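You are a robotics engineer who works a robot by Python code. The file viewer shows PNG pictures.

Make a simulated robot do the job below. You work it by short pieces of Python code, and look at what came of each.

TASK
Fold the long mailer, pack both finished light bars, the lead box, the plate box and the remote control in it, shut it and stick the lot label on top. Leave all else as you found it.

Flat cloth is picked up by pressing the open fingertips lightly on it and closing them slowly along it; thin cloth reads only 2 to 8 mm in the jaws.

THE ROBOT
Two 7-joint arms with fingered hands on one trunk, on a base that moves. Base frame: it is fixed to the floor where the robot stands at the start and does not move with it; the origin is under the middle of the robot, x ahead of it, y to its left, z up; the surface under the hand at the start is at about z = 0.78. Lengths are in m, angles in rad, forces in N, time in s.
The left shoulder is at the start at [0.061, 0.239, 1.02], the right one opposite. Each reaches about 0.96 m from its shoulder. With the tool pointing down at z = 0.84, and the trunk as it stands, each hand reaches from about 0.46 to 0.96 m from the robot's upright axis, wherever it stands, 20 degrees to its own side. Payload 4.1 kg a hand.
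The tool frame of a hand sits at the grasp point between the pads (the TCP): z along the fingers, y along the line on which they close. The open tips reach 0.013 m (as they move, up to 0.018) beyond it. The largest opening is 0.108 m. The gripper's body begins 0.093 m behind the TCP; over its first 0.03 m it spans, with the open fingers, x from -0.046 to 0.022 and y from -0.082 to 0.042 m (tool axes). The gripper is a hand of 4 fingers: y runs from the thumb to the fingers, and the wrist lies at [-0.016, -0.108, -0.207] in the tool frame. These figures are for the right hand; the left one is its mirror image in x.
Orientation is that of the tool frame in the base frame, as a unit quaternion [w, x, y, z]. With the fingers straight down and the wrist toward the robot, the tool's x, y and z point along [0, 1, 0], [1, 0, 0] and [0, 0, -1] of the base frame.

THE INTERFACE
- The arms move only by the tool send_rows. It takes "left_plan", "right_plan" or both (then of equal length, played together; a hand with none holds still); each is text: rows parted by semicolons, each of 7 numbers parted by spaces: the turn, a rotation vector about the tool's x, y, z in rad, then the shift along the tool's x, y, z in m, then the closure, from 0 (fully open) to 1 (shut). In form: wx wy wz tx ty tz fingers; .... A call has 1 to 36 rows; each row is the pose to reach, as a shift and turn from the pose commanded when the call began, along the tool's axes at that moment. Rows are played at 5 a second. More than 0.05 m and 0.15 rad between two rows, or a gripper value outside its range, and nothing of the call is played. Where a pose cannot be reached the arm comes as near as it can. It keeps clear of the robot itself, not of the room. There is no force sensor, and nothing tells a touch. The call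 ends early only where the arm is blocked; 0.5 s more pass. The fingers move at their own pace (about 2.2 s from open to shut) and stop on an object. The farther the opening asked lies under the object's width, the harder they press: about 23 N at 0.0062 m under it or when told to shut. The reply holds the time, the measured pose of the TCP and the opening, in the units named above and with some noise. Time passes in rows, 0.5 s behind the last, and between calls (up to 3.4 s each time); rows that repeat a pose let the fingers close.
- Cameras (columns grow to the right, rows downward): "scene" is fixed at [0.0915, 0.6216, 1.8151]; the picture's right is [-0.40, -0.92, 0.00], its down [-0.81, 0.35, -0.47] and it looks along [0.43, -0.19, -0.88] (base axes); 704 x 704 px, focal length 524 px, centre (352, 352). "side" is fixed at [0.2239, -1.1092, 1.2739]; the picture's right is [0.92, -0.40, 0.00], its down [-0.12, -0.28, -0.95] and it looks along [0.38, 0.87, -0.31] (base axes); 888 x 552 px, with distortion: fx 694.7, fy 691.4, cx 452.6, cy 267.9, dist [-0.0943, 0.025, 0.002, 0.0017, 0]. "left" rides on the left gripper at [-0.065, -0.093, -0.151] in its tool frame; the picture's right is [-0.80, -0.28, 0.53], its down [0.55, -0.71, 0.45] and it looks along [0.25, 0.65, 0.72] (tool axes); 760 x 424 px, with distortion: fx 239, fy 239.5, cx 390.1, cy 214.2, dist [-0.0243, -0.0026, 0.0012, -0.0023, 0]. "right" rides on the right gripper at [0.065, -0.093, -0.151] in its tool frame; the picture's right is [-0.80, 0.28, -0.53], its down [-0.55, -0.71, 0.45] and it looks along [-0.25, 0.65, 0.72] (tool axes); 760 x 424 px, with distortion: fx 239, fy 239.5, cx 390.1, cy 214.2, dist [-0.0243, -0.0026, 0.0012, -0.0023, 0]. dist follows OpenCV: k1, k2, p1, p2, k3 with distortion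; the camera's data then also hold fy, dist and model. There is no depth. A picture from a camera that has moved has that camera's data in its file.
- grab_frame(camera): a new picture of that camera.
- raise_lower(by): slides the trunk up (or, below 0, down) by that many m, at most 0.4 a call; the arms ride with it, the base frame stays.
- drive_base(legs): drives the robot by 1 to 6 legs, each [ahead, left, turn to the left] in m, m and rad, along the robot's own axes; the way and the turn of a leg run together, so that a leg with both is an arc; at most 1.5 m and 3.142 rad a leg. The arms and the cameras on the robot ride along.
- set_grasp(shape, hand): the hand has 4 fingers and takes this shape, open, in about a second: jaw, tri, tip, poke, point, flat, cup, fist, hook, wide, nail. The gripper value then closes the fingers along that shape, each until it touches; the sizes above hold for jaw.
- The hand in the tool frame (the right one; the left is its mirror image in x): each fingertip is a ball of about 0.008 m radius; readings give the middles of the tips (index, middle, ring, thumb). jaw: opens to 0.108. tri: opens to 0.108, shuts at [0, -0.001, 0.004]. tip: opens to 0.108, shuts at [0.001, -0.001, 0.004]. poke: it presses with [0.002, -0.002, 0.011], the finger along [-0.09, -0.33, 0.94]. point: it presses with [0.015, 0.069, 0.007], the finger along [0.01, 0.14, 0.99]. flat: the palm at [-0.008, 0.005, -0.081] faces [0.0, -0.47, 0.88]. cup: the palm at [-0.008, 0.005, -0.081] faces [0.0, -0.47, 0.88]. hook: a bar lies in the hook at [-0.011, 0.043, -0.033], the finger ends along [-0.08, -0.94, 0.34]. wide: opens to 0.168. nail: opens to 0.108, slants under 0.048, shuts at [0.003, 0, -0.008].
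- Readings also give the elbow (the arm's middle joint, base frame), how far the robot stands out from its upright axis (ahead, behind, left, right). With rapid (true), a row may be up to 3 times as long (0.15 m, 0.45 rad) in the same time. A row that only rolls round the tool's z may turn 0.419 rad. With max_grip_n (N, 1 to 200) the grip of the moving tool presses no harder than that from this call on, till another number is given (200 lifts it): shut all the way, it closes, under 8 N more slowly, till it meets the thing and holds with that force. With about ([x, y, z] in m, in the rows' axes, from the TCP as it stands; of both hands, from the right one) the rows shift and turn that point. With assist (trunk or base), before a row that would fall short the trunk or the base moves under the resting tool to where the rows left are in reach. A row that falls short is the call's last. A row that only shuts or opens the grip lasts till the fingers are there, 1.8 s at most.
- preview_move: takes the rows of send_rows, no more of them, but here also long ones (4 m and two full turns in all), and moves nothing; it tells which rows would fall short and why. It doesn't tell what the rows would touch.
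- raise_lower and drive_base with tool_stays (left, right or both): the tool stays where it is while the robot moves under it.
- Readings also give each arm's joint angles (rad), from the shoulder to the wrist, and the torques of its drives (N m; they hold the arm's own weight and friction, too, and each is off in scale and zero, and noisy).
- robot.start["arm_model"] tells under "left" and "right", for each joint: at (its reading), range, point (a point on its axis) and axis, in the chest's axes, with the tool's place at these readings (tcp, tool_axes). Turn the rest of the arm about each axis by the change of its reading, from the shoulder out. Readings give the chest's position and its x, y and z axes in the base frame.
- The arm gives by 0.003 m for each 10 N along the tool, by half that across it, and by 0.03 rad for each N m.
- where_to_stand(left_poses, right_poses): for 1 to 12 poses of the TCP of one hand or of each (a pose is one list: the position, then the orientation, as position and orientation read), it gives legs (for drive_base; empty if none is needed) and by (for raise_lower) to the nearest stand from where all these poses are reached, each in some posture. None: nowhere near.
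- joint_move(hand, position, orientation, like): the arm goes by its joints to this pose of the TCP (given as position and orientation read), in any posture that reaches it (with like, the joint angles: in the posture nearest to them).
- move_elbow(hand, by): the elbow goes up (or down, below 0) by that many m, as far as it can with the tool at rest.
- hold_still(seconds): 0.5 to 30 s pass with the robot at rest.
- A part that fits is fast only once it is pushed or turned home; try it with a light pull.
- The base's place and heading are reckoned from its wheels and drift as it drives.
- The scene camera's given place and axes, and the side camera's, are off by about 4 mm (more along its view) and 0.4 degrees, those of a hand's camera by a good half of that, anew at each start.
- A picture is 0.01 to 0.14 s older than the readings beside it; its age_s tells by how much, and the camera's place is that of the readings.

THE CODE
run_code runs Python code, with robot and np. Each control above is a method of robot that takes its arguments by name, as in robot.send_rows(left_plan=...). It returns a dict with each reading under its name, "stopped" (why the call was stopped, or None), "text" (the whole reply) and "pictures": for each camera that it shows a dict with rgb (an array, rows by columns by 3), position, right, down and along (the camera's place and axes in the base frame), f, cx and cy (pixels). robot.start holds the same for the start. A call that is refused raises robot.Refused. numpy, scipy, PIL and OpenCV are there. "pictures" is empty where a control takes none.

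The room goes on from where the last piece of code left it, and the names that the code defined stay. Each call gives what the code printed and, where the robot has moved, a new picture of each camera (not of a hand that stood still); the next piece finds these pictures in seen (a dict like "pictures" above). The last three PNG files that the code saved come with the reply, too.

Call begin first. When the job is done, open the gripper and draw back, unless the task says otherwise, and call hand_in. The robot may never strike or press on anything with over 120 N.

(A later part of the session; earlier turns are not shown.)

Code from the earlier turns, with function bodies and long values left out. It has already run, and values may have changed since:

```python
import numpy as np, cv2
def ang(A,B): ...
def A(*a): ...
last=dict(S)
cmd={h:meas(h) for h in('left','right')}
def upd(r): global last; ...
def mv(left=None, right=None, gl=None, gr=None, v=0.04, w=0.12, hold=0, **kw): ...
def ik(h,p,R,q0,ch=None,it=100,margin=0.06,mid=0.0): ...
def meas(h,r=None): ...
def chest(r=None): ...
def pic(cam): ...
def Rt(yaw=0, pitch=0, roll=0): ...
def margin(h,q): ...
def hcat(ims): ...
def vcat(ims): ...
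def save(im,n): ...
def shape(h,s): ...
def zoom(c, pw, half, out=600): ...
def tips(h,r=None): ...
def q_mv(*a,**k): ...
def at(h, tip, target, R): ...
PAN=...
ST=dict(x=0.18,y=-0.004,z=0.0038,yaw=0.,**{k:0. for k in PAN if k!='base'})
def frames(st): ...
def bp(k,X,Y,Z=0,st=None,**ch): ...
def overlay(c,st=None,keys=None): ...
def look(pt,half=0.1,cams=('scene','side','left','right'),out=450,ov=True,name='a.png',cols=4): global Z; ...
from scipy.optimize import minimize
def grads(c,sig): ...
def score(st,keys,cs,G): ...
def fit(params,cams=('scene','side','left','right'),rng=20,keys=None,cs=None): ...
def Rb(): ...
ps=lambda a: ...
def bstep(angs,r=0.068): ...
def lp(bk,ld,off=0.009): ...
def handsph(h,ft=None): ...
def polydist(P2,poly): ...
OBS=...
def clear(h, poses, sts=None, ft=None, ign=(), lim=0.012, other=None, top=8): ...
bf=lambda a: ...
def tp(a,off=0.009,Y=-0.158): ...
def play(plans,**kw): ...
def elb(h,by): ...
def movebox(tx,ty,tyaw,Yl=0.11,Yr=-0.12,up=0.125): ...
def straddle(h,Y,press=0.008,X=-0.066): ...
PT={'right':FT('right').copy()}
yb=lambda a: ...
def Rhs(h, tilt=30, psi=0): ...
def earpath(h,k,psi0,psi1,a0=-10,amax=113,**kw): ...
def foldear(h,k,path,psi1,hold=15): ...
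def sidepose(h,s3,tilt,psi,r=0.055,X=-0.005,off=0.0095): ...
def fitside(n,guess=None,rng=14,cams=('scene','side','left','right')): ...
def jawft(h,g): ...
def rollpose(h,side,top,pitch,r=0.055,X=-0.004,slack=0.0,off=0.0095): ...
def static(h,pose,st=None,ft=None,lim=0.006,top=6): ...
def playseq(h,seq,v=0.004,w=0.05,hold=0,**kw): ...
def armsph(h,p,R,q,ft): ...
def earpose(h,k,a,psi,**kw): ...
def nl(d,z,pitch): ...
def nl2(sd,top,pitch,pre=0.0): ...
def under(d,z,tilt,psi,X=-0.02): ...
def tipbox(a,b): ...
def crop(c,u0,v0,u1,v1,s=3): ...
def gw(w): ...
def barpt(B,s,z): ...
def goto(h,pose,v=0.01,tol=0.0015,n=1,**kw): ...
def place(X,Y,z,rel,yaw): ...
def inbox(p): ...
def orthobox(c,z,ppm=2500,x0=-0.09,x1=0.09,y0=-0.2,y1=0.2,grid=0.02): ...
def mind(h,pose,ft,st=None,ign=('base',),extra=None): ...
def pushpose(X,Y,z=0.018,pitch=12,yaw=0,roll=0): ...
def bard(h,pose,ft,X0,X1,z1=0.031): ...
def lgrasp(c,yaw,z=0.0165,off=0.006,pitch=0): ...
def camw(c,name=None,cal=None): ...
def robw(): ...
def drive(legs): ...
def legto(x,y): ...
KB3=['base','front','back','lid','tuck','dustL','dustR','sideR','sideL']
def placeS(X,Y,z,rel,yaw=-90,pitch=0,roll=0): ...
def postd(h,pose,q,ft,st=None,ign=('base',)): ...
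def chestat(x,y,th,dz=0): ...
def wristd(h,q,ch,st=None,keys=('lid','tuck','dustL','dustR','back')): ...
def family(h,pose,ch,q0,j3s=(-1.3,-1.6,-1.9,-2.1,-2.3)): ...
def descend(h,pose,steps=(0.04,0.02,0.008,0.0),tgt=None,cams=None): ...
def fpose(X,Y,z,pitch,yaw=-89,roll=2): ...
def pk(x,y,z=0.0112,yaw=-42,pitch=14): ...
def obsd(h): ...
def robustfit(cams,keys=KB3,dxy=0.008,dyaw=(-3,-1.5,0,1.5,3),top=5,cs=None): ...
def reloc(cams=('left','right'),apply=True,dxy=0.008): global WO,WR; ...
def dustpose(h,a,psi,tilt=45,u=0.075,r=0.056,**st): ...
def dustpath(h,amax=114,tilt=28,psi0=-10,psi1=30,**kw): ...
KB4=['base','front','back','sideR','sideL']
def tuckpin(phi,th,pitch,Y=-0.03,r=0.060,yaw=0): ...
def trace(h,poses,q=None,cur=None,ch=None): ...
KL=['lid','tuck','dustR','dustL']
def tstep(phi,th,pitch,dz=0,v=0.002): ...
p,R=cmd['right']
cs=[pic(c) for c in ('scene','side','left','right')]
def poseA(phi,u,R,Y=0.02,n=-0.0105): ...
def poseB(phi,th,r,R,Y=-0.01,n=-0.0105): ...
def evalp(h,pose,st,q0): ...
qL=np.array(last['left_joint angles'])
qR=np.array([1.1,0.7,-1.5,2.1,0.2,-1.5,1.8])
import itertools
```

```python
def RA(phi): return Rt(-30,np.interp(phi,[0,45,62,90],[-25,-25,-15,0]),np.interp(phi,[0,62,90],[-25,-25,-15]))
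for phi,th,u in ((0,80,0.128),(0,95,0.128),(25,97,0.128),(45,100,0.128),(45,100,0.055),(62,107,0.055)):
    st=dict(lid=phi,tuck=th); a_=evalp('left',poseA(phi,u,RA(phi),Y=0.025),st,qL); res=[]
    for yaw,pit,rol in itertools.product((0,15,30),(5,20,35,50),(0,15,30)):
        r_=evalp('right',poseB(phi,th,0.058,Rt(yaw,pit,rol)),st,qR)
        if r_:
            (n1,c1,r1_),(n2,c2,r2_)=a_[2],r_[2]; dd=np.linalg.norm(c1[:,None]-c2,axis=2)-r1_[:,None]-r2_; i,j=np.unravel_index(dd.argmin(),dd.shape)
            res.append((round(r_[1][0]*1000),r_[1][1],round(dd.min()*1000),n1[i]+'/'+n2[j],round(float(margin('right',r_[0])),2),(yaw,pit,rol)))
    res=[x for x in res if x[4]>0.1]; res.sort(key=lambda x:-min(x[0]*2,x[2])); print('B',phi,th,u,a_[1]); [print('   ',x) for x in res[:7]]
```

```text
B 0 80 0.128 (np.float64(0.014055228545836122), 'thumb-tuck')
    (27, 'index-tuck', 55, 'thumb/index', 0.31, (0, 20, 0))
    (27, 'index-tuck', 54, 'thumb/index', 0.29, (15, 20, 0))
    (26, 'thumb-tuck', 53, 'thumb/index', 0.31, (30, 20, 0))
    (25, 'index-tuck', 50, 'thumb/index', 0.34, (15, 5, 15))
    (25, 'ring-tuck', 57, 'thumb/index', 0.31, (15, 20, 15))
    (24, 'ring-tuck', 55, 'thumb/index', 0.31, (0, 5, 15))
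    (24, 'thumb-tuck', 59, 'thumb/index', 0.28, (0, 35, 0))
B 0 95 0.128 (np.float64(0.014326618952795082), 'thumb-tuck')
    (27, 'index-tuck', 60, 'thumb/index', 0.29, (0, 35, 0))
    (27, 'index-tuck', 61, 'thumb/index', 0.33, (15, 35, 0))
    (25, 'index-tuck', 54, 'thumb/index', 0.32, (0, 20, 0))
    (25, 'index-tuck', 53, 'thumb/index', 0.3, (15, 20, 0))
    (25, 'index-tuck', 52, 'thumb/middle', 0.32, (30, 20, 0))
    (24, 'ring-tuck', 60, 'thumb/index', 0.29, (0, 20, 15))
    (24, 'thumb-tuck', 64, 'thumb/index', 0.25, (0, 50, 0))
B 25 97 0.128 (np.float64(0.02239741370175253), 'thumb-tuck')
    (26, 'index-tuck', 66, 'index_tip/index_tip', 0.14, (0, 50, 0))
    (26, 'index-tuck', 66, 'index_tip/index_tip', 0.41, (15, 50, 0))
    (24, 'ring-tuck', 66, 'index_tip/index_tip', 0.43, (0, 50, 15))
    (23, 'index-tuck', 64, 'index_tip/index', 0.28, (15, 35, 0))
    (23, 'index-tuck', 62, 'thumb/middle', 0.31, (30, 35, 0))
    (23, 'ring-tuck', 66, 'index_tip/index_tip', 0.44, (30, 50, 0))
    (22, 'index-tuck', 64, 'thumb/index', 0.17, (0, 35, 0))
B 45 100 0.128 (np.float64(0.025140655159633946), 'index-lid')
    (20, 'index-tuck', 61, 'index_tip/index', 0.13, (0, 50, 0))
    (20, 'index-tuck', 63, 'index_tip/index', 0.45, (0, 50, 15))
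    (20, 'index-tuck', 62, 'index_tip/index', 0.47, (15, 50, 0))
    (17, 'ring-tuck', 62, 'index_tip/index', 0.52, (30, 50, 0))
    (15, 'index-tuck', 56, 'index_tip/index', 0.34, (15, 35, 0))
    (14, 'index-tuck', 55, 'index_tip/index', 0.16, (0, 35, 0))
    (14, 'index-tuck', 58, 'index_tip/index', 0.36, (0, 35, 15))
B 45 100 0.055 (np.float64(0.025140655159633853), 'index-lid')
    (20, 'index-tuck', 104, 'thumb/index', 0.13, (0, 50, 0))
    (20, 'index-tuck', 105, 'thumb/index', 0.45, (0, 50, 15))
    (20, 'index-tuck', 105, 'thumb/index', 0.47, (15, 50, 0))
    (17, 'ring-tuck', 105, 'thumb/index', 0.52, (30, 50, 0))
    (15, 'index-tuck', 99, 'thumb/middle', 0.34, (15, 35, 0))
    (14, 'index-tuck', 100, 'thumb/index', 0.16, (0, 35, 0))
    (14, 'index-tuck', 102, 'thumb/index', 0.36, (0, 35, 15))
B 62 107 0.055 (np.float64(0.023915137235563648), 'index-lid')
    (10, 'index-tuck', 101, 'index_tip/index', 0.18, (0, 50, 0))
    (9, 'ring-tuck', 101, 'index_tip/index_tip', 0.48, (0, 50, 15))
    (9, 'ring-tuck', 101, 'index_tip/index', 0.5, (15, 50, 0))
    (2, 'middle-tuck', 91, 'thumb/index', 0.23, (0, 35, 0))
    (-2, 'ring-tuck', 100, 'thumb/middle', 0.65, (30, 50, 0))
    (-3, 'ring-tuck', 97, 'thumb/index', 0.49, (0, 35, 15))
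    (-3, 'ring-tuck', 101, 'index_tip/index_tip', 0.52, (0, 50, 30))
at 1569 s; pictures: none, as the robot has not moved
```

```python
st=dict(lid=62,tuck=107)
for yaw,pit,rol in itertools.product((0,8,15),(55,62,70),(0,10)):
    r_=evalp('right',poseB(62,107,0.055,Rt(yaw,pit,rol)),st,qR)
    if r_: print((yaw,pit,rol),round(r_[1][0]*1000),r_[1][1],round(float(margin('right',r_[0])),2),np.round(r_[0],2))
def RB(al): return Rt(8,np.interp(al,[75,95,125,150,170],[30,35,48,57,63]),3)
a1=(A(0.12,0.12,0.32),Rt(-20,-10,-20)); pA=poseA(0,0.128,RA(0),Y=0.025,n=-0.03); a2=(pA[0]+[0,0.02,0.08],pA[1])
clear('left',[a1,a2,pA],ft=PT['left'],lim=0.03); trace('left',[a1,a2,pA])
pB=poseB(0,74,0.058,RB(74),n=-0.03); p,R=cmd['right']; b1=(p+[-0.01,0,0.06],Rt(5,50,0))
clear('right',[b1,pB],ft=PT['right'],lim=0.03); trace('right',[b1,pB])
```

```text
(0, 55, 0) 12 index-tuck 0.16 [ 0.71  0.51 -1.82  1.79 -0.9  -1.85  2.02]
(0, 55, 10) 12 index-tuck 0.35 [ 0.68  0.61 -1.79  1.81 -1.01 -1.66  2.14]
(0, 62, 0) 15 index-tuck 0.13 [ 0.69  0.49 -1.83  1.69 -1.01 -1.87  2.05]
(0, 62, 10) 15 index-tuck 0.31 [ 0.67  0.58 -1.8   1.71 -1.12 -1.7   2.18]
(0, 70, 0) 18 index-tuck 0.1 [ 0.67  0.46 -1.84  1.57 -1.13 -1.9   2.09]
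(0, 70, 10) 18 index-tuck 0.26 [ 0.65  0.54 -1.81  1.6  -1.23 -1.75  2.22]
(8, 55, 0) 13 index-tuck 0.32 [ 0.71  0.6  -1.82  1.82 -0.97 -1.69  2.05]
(8, 55, 10) 10 ring-tuck 0.52 [ 0.67  0.69 -1.77  1.82 -1.09 -1.48  2.2 ]
(8, 62, 0) 16 index-tuck 0.28 [ 0.69  0.57 -1.83  1.72 -1.09 -1.73  2.1 ]
(8, 62, 10) 15 index-tuck 0.47 [ 0.66  0.66 -1.79  1.73 -1.21 -1.54  2.25]
(8, 70, 0) 19 index-tuck 0.23 [ 0.67  0.53 -1.84  1.6  -1.2  -1.77  2.16]
(8, 70, 10) 18 index-tuck 0.4 [ 0.65  0.62 -1.79  1.61 -1.32 -1.6   2.31]
(15, 55, 0) 13 index-tuck 0.47 [ 0.71  0.67 -1.81  1.83 -1.05 -1.54  2.1 ]
(15, 55, 10) 4 ring-tuck 0.68 [ 0.67  0.75 -1.74  1.82 -1.18 -1.32  2.27]
(15, 62, 0) 16 index-tuck 0.42 [ 0.69  0.64 -1.82  1.74 -1.16 -1.59  2.16]
(15, 62, 10) 10 ring-tuck 0.62 [ 0.66  0.72 -1.75  1.72 -1.3  -1.39  2.33]
(15, 70, 0) 19 index-tuck 0.36 [ 0.67  0.6  -1.82  1.62 -1.29 -1.65  2.23]
(15, 70, 10) 15 ring-tuck 0.52 [ 0.65  0.68 -1.77  1.61 -1.41 -1.48  2.4 ]
left margin 0.29 | index_tip-lid 20@2; index_tip-tuck 21@2; thumb-tuck 21@2; thumb-lid 22@2; index-lid 28@2; index-tuck 29@2
[0.12 0.12 0.32] [ 1.46  1.35 -1.47  2.07  1.65 -0.77  0.74] 0.0 0.0 0.45
[ 0.246 -0.102  0.296] [ 1.57  0.52 -1.39  1.14  1.95 -1.15  0.48] 0.0 0.0 0.78
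[ 0.246 -0.122  0.216] [ 1.48  0.43 -1.43  1.07  1.9  -1.06  0.45] 0.0 0.0 0.71
right margin 0.20 | index_tip-tuck 19@1; index-tuck 28@1
[ 0.091 -0.152  0.333] [ 0.78  0.59 -1.32  2.32 -0.66 -1.75  1.41] 0.0 0.0 0.2
[ 0.166 -0.163  0.284] [ 0.81  0.71 -1.12  2.21 -0.11 -1.48  1.42] 0.0 0.0 0.3
at 1569 s; pictures: none, as the robot has not moved
```

```python
mv(right=b1,v=0.015,w=0.08)
shape('right','poke'); shape('left','poke')
mv(left=[a1,a2],v=0.02,w=0.1)
PT['left']=np.array(last['left_fingertips']); PT['right']=np.array(last['right_fingertips']); print(PT)
pA=poseA(0,0.128,RA(0),Y=0.025,n=-0.025); pB=poseB(0,74,0.058,RB(74),n=-0.025)
mv(left=pA,right=pB,v=0.01,w=0.08,hold=2)
cs=[pic(c) for c in ('scene','side','left','right')]
fit(['x','y','yaw'],keys=KB4,cs=cs); fit(['lid'],rng=8,keys=['lid','dustR','dustL'],cs=cs); fit(['tuck'],rng=15,keys=KL,cs=cs)
look(bp('lid',0.30,0),0.2,cams=('scene','side','left','right'))
```

```text
right at [ 0.0913 -0.1494  0.3334] err mm [-0.1  2.1  0.6] ang 0.004 gap 0.0436
right poke None [[0.0032, 0.0038, 0.0047], [-0.0099, -0.0039, -0.0491], [-0.027, -0.0077, -0.0538], [0.0055, -0.0004, -0.0419]] 0.0
left poke None [[-0.0016, 0.0035, 0.0041], [0.0091, -0.003, -0.0454], [0.0268, -0.0078, -0.0548], [-0.0073, -0.001, -0.043]] 0.0
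left at [ 0.2452 -0.1032  0.2965] err mm [-1.3 -1.2  0.5] ang 0.002 gap 0.0
{'right': array([[ 0.0038,  0.0006,  0.0026],
       [-0.0103, -0.0038, -0.0508],
       [-0.0272, -0.0071, -0.0602],
       [ 0.0063, -0.0039, -0.0441]]), 'left': array([[-0.0027,  0.0003,  0.0032],
       [ 0.0104, -0.0042, -0.0504],
       [ 0.0273, -0.0079, -0.0587],
       [-0.0055, -0.0034, -0.0447]])}
left at [ 0.2412 -0.1226  0.2184] err mm [-0.7 -0.8  1.9] ang 0.005 gap 0.0
right at [ 0.1633 -0.1621  0.2804] err mm [-0.8  0.9  1.8] ang 0.004 gap 0.0
{'x': 0.1386, 'y': -0.1491, 'yaw': -1.2}
{'lid': 1.0}
{'tuck': 70.5}
at 1582 s; pictures: scene, right, left, side, a.png
```

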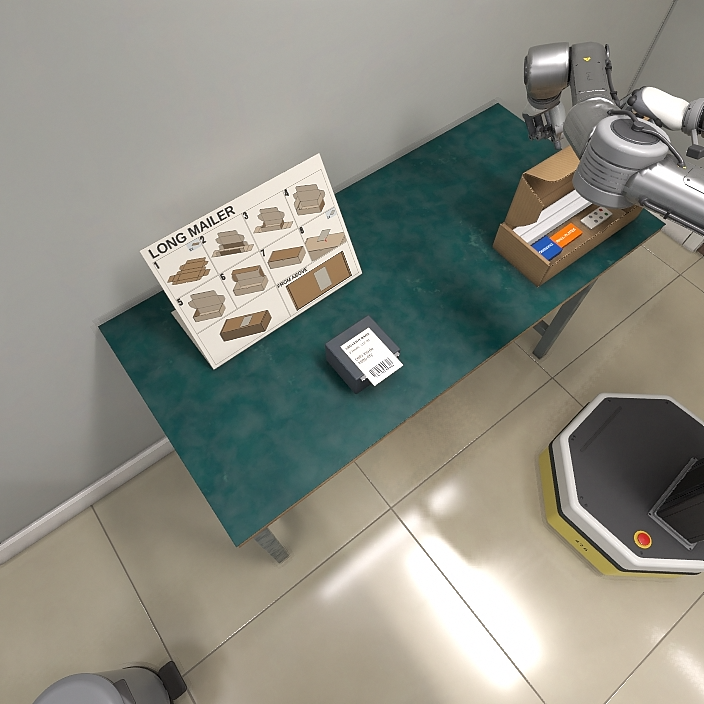

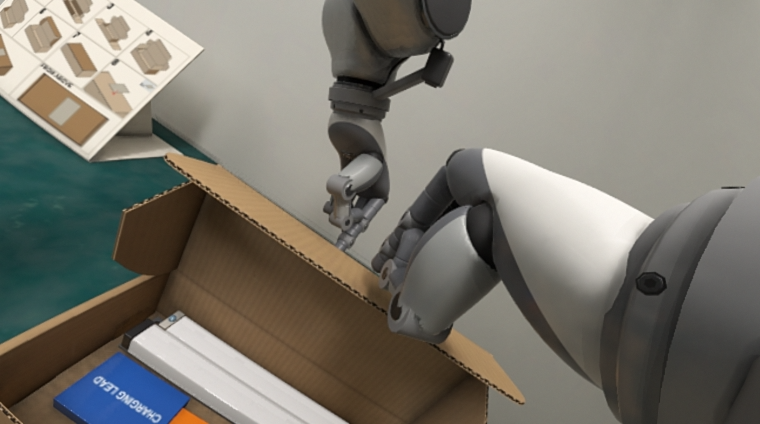

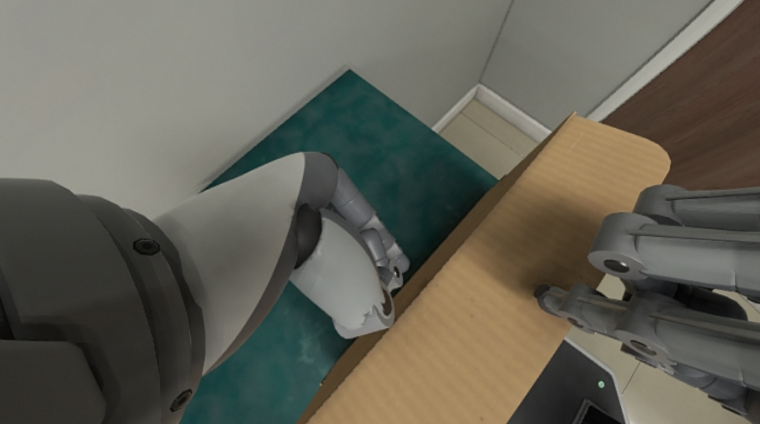

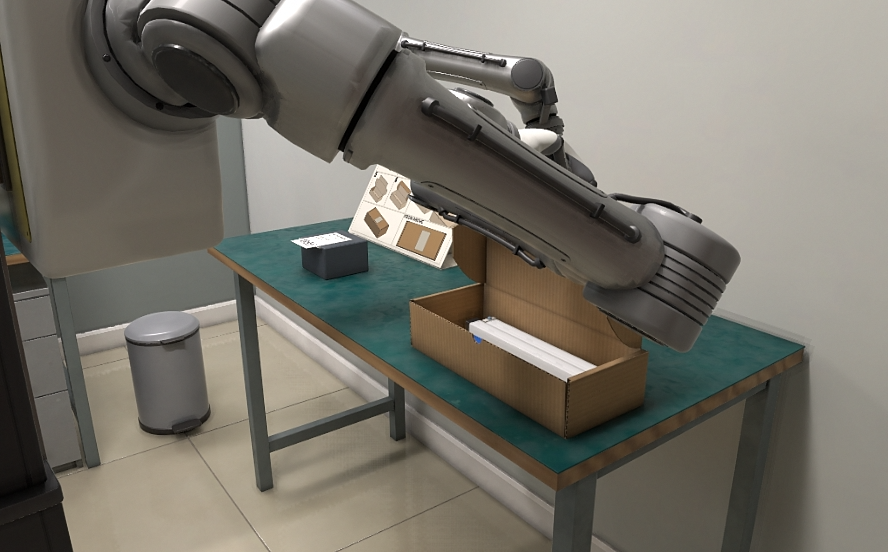

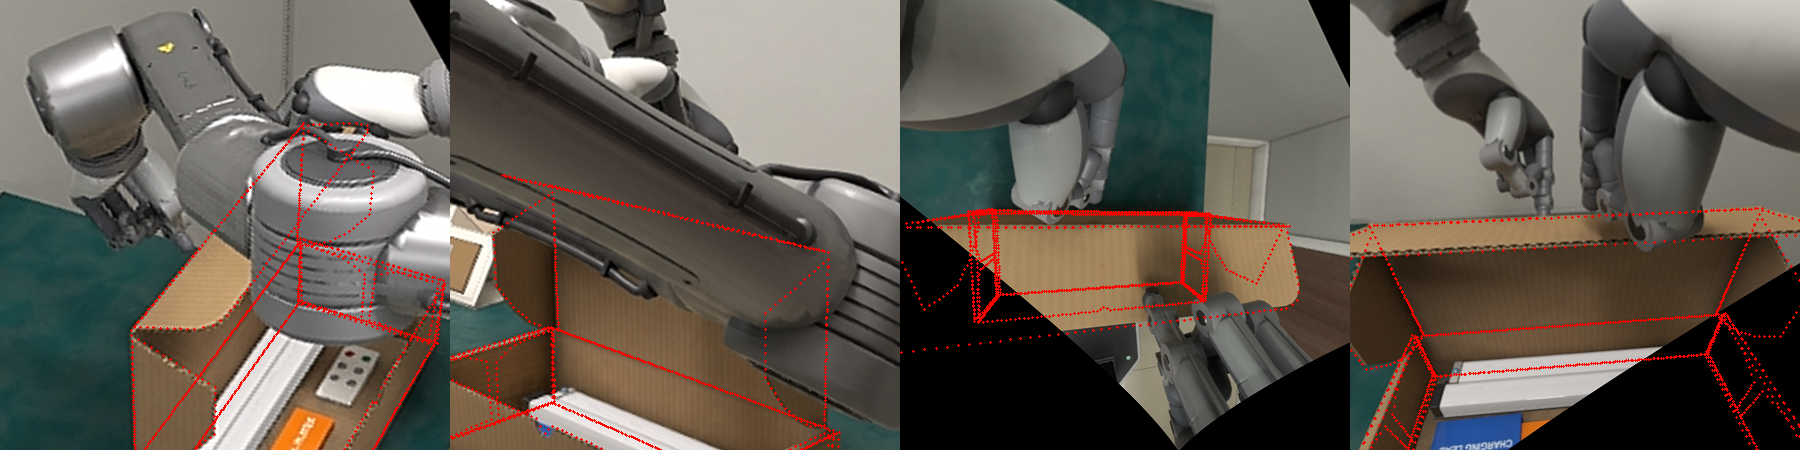

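```python
def both(seq,v=0.005,w=0.05,hold=2):
    L=[poseA(ph,u,RA(ph),Y=0.025) for ph,th,u,r in seq]; Rr=[poseB(ph,th,r,RB(ph+th)) for ph,th,u,r in seq]
    q_mv(left=L,right=Rr,v=v,w=w,hold=hold)
    ST['lid'],ST['tuck']=seq[-1][:2]
def state(rl=8,rt_=12,pose=True):
    global cs
    cs=[pic(c) for c in ('scene','side','left','right')]
    if pose: fit(['x','y','yaw'],keys=KB4,cs=cs)
    fit(['lid'],rng=rl,keys=['lid','dustR','dustL'],cs=cs); fit(['tuck'],rng=rt_,keys=KL,cs=cs)
    for h in('left','right'): print(h,'err',np.round((meas(h)[0]-cmd[h][0])*1000,1),round(ang(meas(h)[1],cmd[h][1]),3),'tip defl',np.round((np.array(last[h+'_fingertips'][0])-PT[h][0])*1000,1))
def loc(h,k):
    R,t=frames(ST)[k]; return np.round((tips(h)[0]-t)@R,4)
ST['yaw']=-0.9
both([(0,75,0.128,0.058),(0,90,0.128,0.058),(7,92,0.128,0.058),(14,93,0.128,0.058),(20,94,0.128,0.058)])
state(); print(loc('left','lid'),loc('right','tuck'))
look(bp('lid',0.25,0),0.22,cams=('scene','side','left','right'))
```

```text
{'x': 0.1392, 'y': -0.148, 'yaw': -1.8}
{'lid': 20.0}
{'tuck': 88.0}
left err [-0.8 -0.8  0.6] 0.004 tip defl [0. 0. 0.]
right err [-0.8  2.5  3.4] 0.008 tip defl [-1.8  0.2  1.9]
[ 0.2881  0.0237 -0.0091] [ 0.3667 -0.0105 -0.0062]
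at 1587 s; pictures: scene, right, left, side, a.png
```

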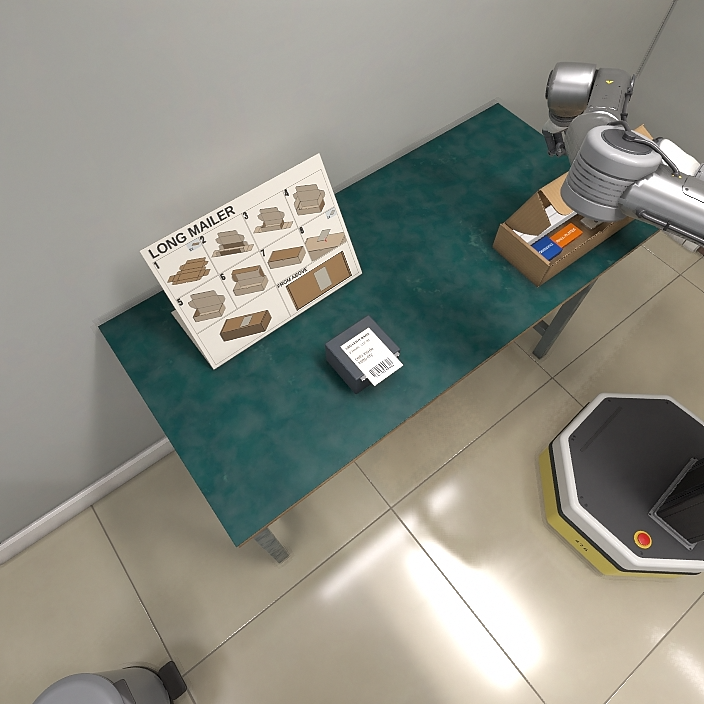

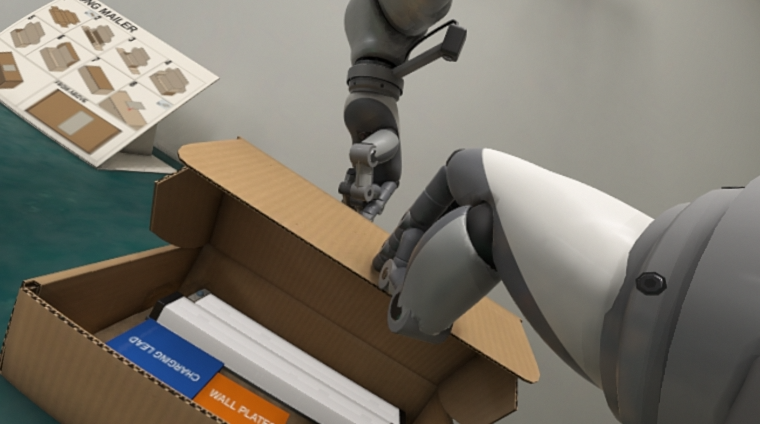

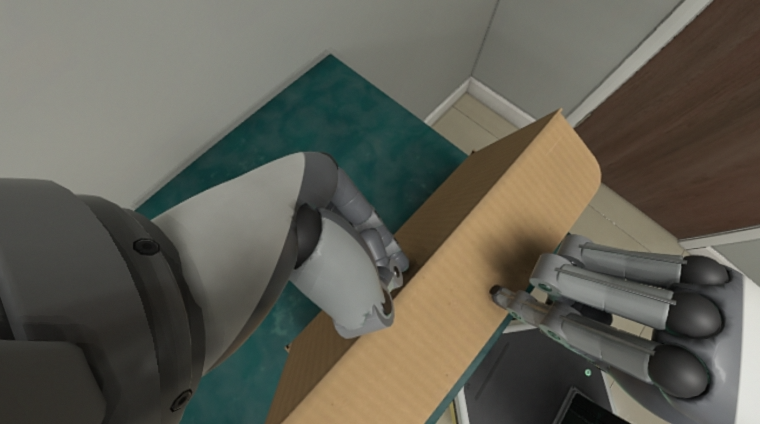

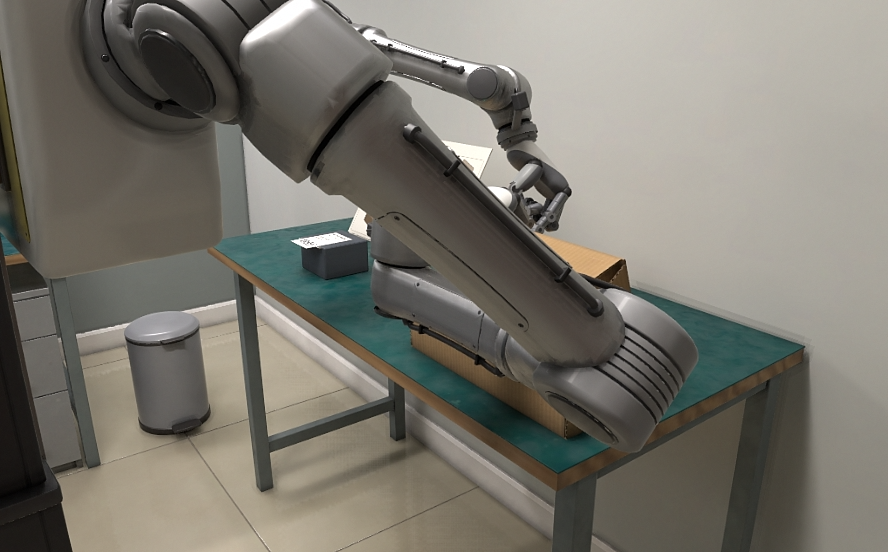

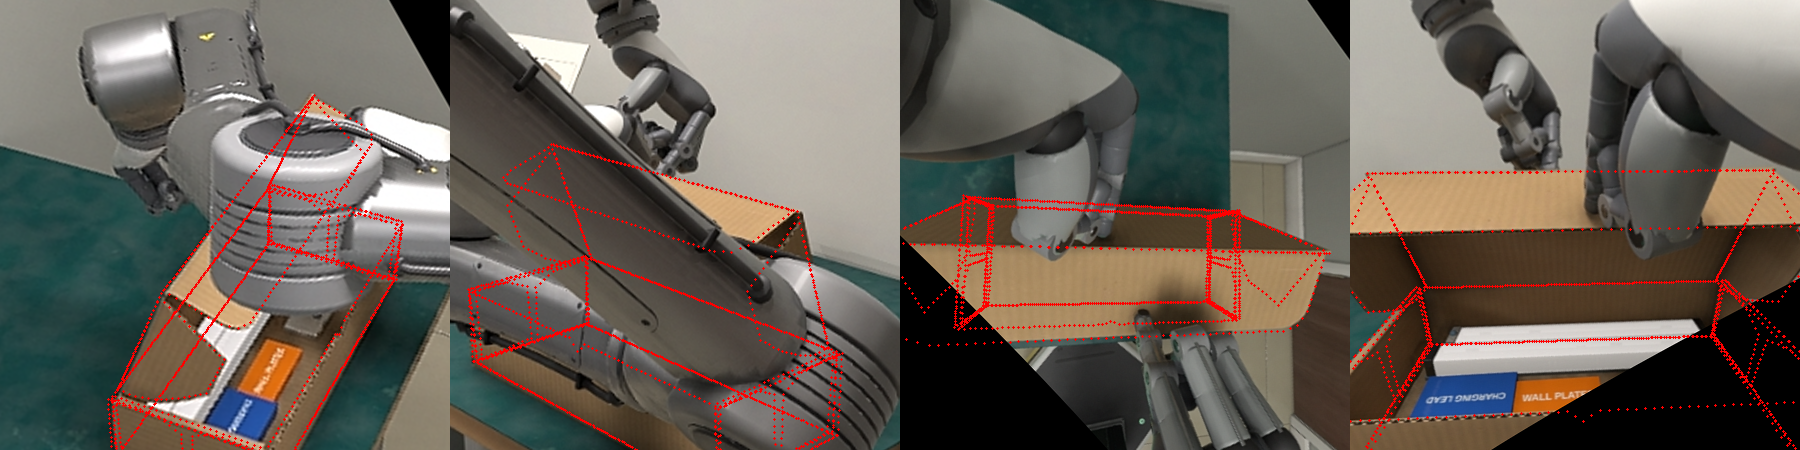

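```python
ST.update(x=0.1388,y=-0.1486,yaw=-1.3)
seq=[(28,95,0.128,0.058),(36,96,0.128,0.058),(44,98,0.128,0.058),(52,106,0.055,0.058),(62,108,0.055,0.055)]
clear('right',[poseB(ph,th,r,RB(ph+th)) for ph,th,u,r in seq],[dict(lid=s[0],tuck=s[1]) for s in seq],ft=PT['right'],lim=0.05,ign=('tuck','lid'))
both(seq[:3])
state(); print(loc('left','lid'),loc('right','tuck'))
look(bp('lid',0.25,0),0.22,cams=('scene','side','left','right'))
```

```text
right margin 0.38 | index_tip-front 10@4; index-front 17@4; ring-front 29@4; middle-front 31@4; thumb-front 35@4; thumb_tip-front 43@4; middle_tip-front 47@4
{'x': 0.1417, 'y': -0.1483, 'yaw': -0.2}
{'lid': 43.0}
{'tuck': 92.0}
left err [-0.9  0.   2.1] 0.004 tip defl [0.6 0.3 0.9]
right err [-2.7  4.4  1.8] 0.007 tip defl [-1.8  2.4  0.9]
[ 0.2902  0.0251 -0.0065] [ 0.3706 -0.0059 -0.0081]
at 1592 s; pictures: scene, right, left, side, a.png
```

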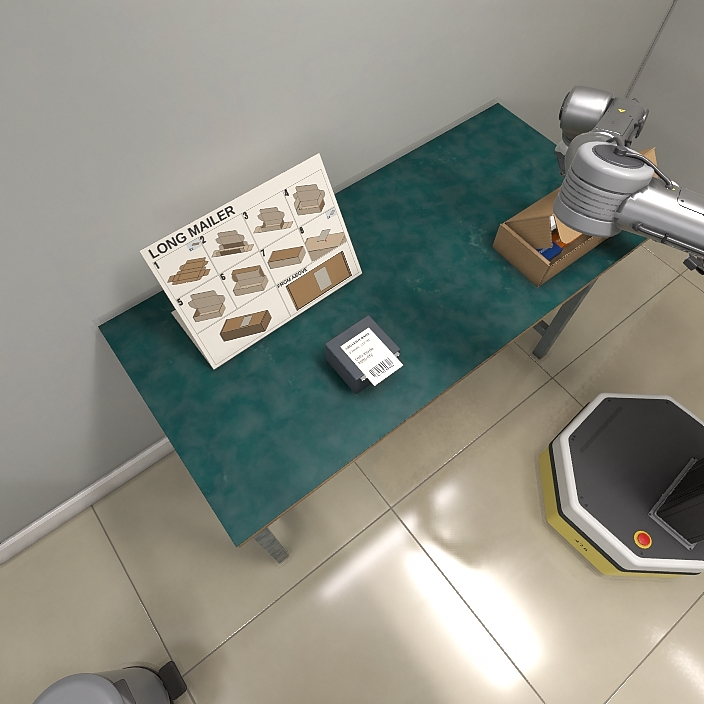

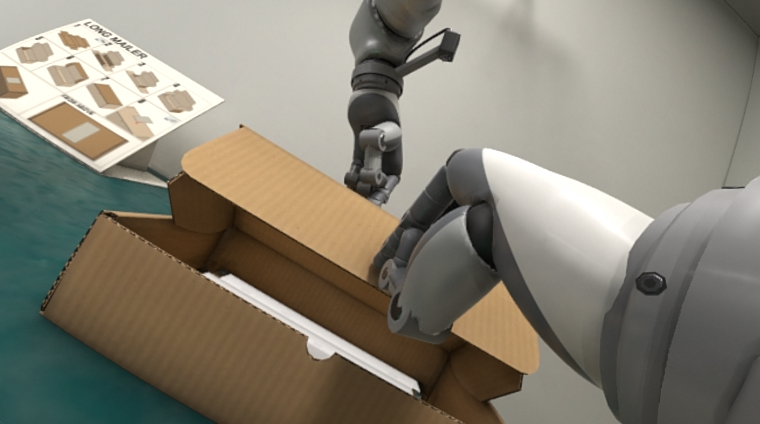

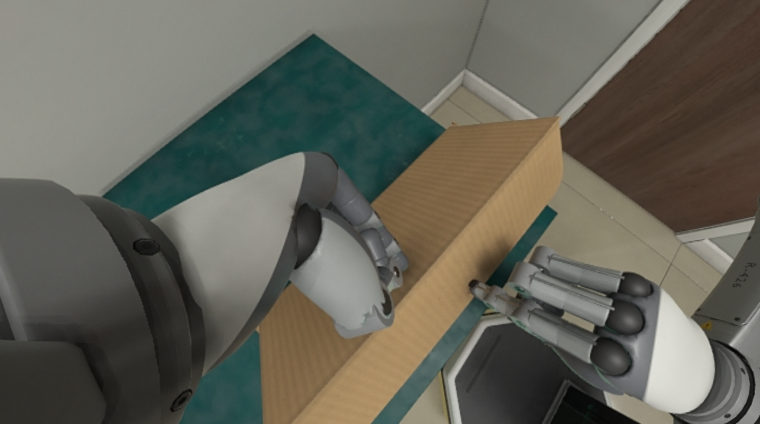

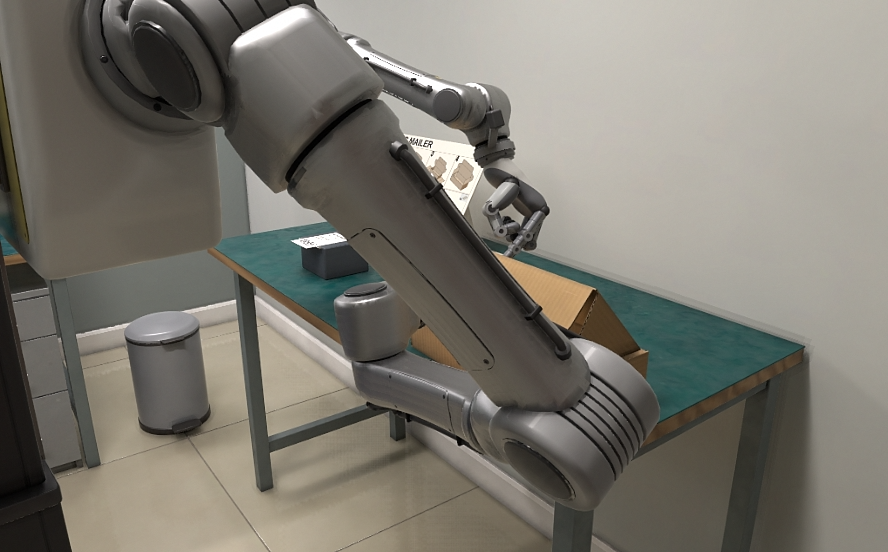

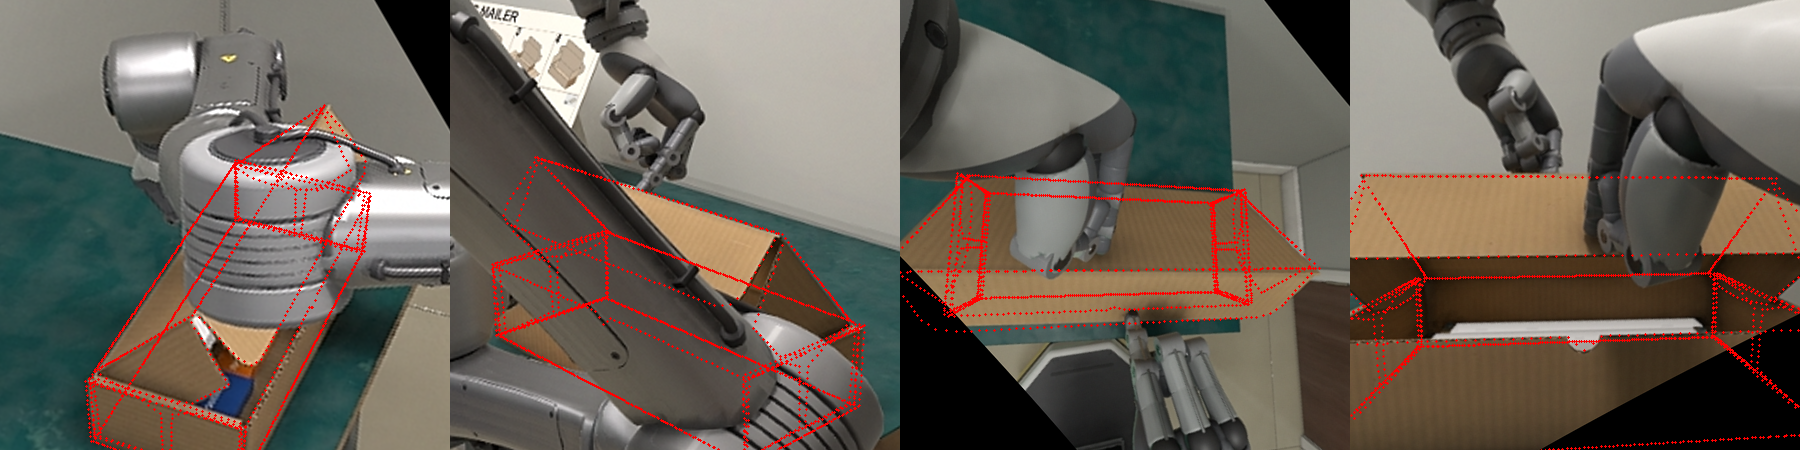

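```python
ST.update(x=0.1388,y=-0.1486,yaw=-1.3)
q_mv(left=[poseA(44,0.095,RA(44),Y=0.02,n=-0.0095),poseA(44,0.062,RA(44),Y=0.012,n=-0.0085)],v=0.005,hold=2)
def fitall(cs,ps=('x','y','yaw','lid','tuck'),keys=KB3):
    SC=dict(x=0.001,y=0.001,yaw=0.3,lid=0.5,tuck=1,front=1); sc=np.array([SC[p] for p in ps])
    for sig in (2.0,1.0):
        G=[grads(c,sig) for c in cs]; x0=np.array([ST[p] for p in ps])
        r=minimize(lambda d:-score({**ST,**dict(zip(ps,x0+d*sc))},keys,cs,G),np.zeros(len(ps)),method='Nelder-Mead',options=dict(initial_simplex=np.vstack([np.zeros(len(ps)),np.eye(len(ps))*sig*1.2]),xatol=0.1,fatol=0.01,maxfev=400))
        ST.update({p:float(v) for p,v in zip(ps,x0+r.x*sc)})
    print({p:round(ST[p],4 if p in 'xy' else 1) for p in ps},round(-r.fun,1))
cs=[pic(c) for c in ('scene','side','left','right')]
ST.update(lid=43,tuck=93)
fitall(cs)
for h in('left','right'): print(h,'err',np.round((meas(h)[0]-cmd[h][0])*1000,1),round(ang(meas(h)[1],cmd[h][1]),3),'tip defl',np.round((np.array(last[h+'_fingertips'][0])-PT[h][0])*1000,1))
print(loc('left','lid'),loc('right','tuck'))
Zs=[zoom(cs[0],bp('front',-0.159,0.16),0.09,600),zoom(cs[3],bp('front',-0.159,0.08),0.14,600),zoom(cs[1],bp('lid',0.25,-0.16),0.1,600)]
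save(vcat([hcat([z['rgb'] for z in Zs]),hcat([overlay(z) for z in Zs])]),'a.png')
```

```text
{'x': 0.1389, 'y': -0.1488, 'yaw': -1.2, 'lid': 42.1, 'tuck': 95.6} 304.7
left err [ 1.3 -0.8  0.9] 0.007 tip defl [0.4 2.6 0.6]
right err [-2.4  4.1  1.9] 0.005 tip defl [-1.8  1.9  1.6]
[ 0.2185  0.0104 -0.0082] [ 0.3705 -0.0069 -0.0081]
at 1596 s; pictures: scene, left, side, a.png
```

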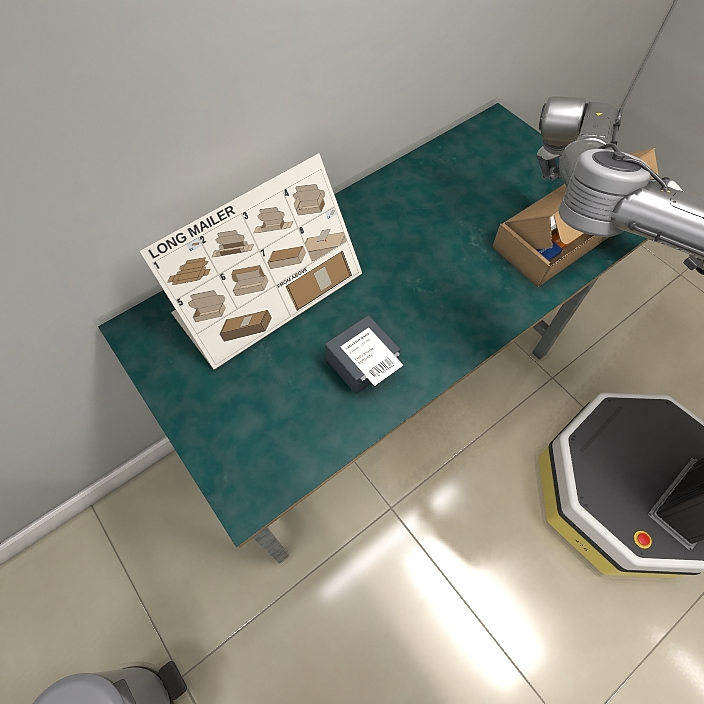

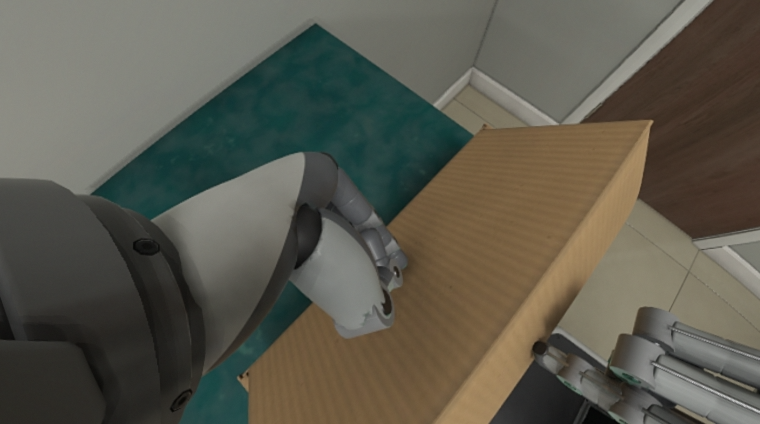

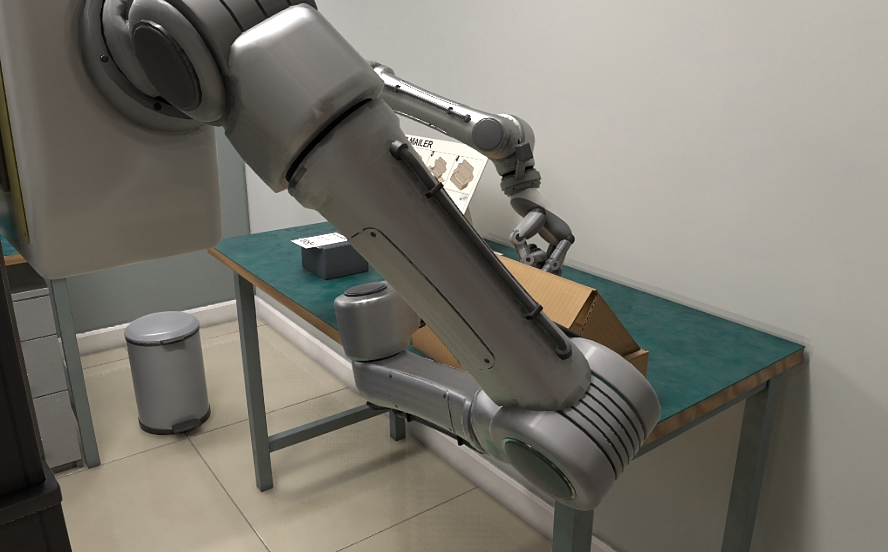

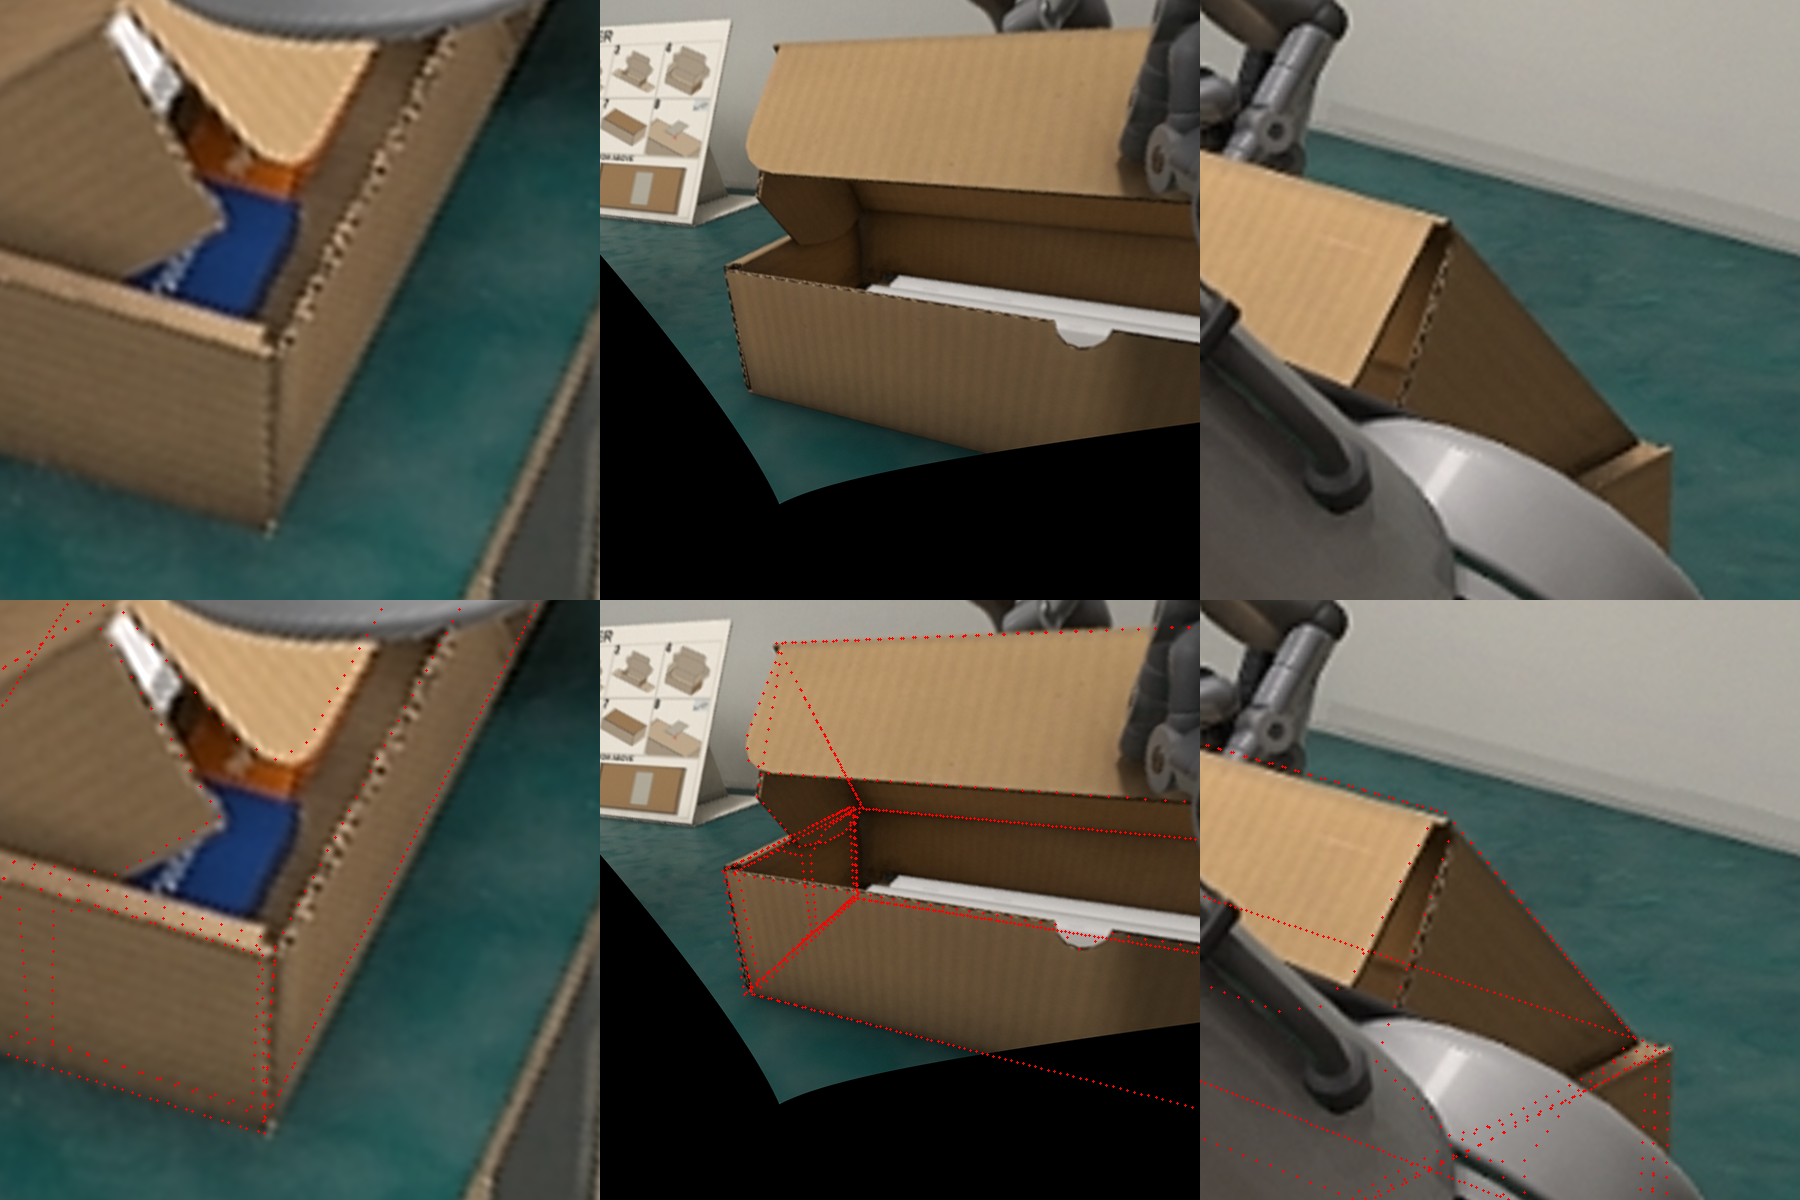

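```python
def tipT(): 
    p=inbox(bp('tuck',0.387,0,0)); f=inbox(bp('front',-0.159,0.05,0)); return np.round((p-f)[[0,2]]*1000,1)
OFF={h:np.zeros(3) for h in('left','right')}
def step2(ph,th,u=0.062,r=0.060,v=0.003,learn=True,YB=-0.003):
    tA=bp('lid',0.159+u,0.012,-0.008,lid=ph); tB=bp('tuck',0.309+r,YB,-0.008,lid=ph,tuck=th)
    if learn:
        for h in OFF: OFF[h]=tips(h)[0]-(cmd[h][0]+cmd[h][1]@PT[h][0])
    q_mv(left=at('left',PT['left'][0],tA-OFF['left'],RA(ph)),right=at('right',PT['right'][0],tB-OFF['right'],RB(ph+th)),v=v,w=0.04,hold=2)
    ST.update(lid=ph,tuck=th)
    print('tip err',np.round((tips('left')[0]-tA)*1000,1),np.round((tips('right')[0]-tB)*1000,1))
def view3():
    Zs=[zoom(cs[0],bp('front',-0.159,0.16),0.07,600),zoom(cs[3],bp('front',-0.159,0.08),0.12,600),zoom(cs[1],bp('lid',0.28,-0.16),0.1,600)]
    save(vcat([hcat([z['rgb'] for z in Zs]),hcat([overlay(z) for z in Zs])]),'a.png')
step2(49,99); step2(55,105)
cs=[pic(c) for c in ('scene','side','left','right')]; fitall(cs); print('tip rel. front top (in, up) mm',tipT()); view3()
```

```text
tip err [-5.4  2.6  4.1] [ 0.5 -2.8 -0.1]
tip err [ 3.7 -1.4 -1. ] [-0.9  2.1 -1.1]
{'x': 0.1371, 'y': -0.1498, 'yaw': -1.3, 'lid': 54.8, 'tuck': 103.6} 303.4
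tip rel. front top (in, up) mm [ 5.1 14.1]
at 1600 s; pictures: scene, right, left, side, a.png
```

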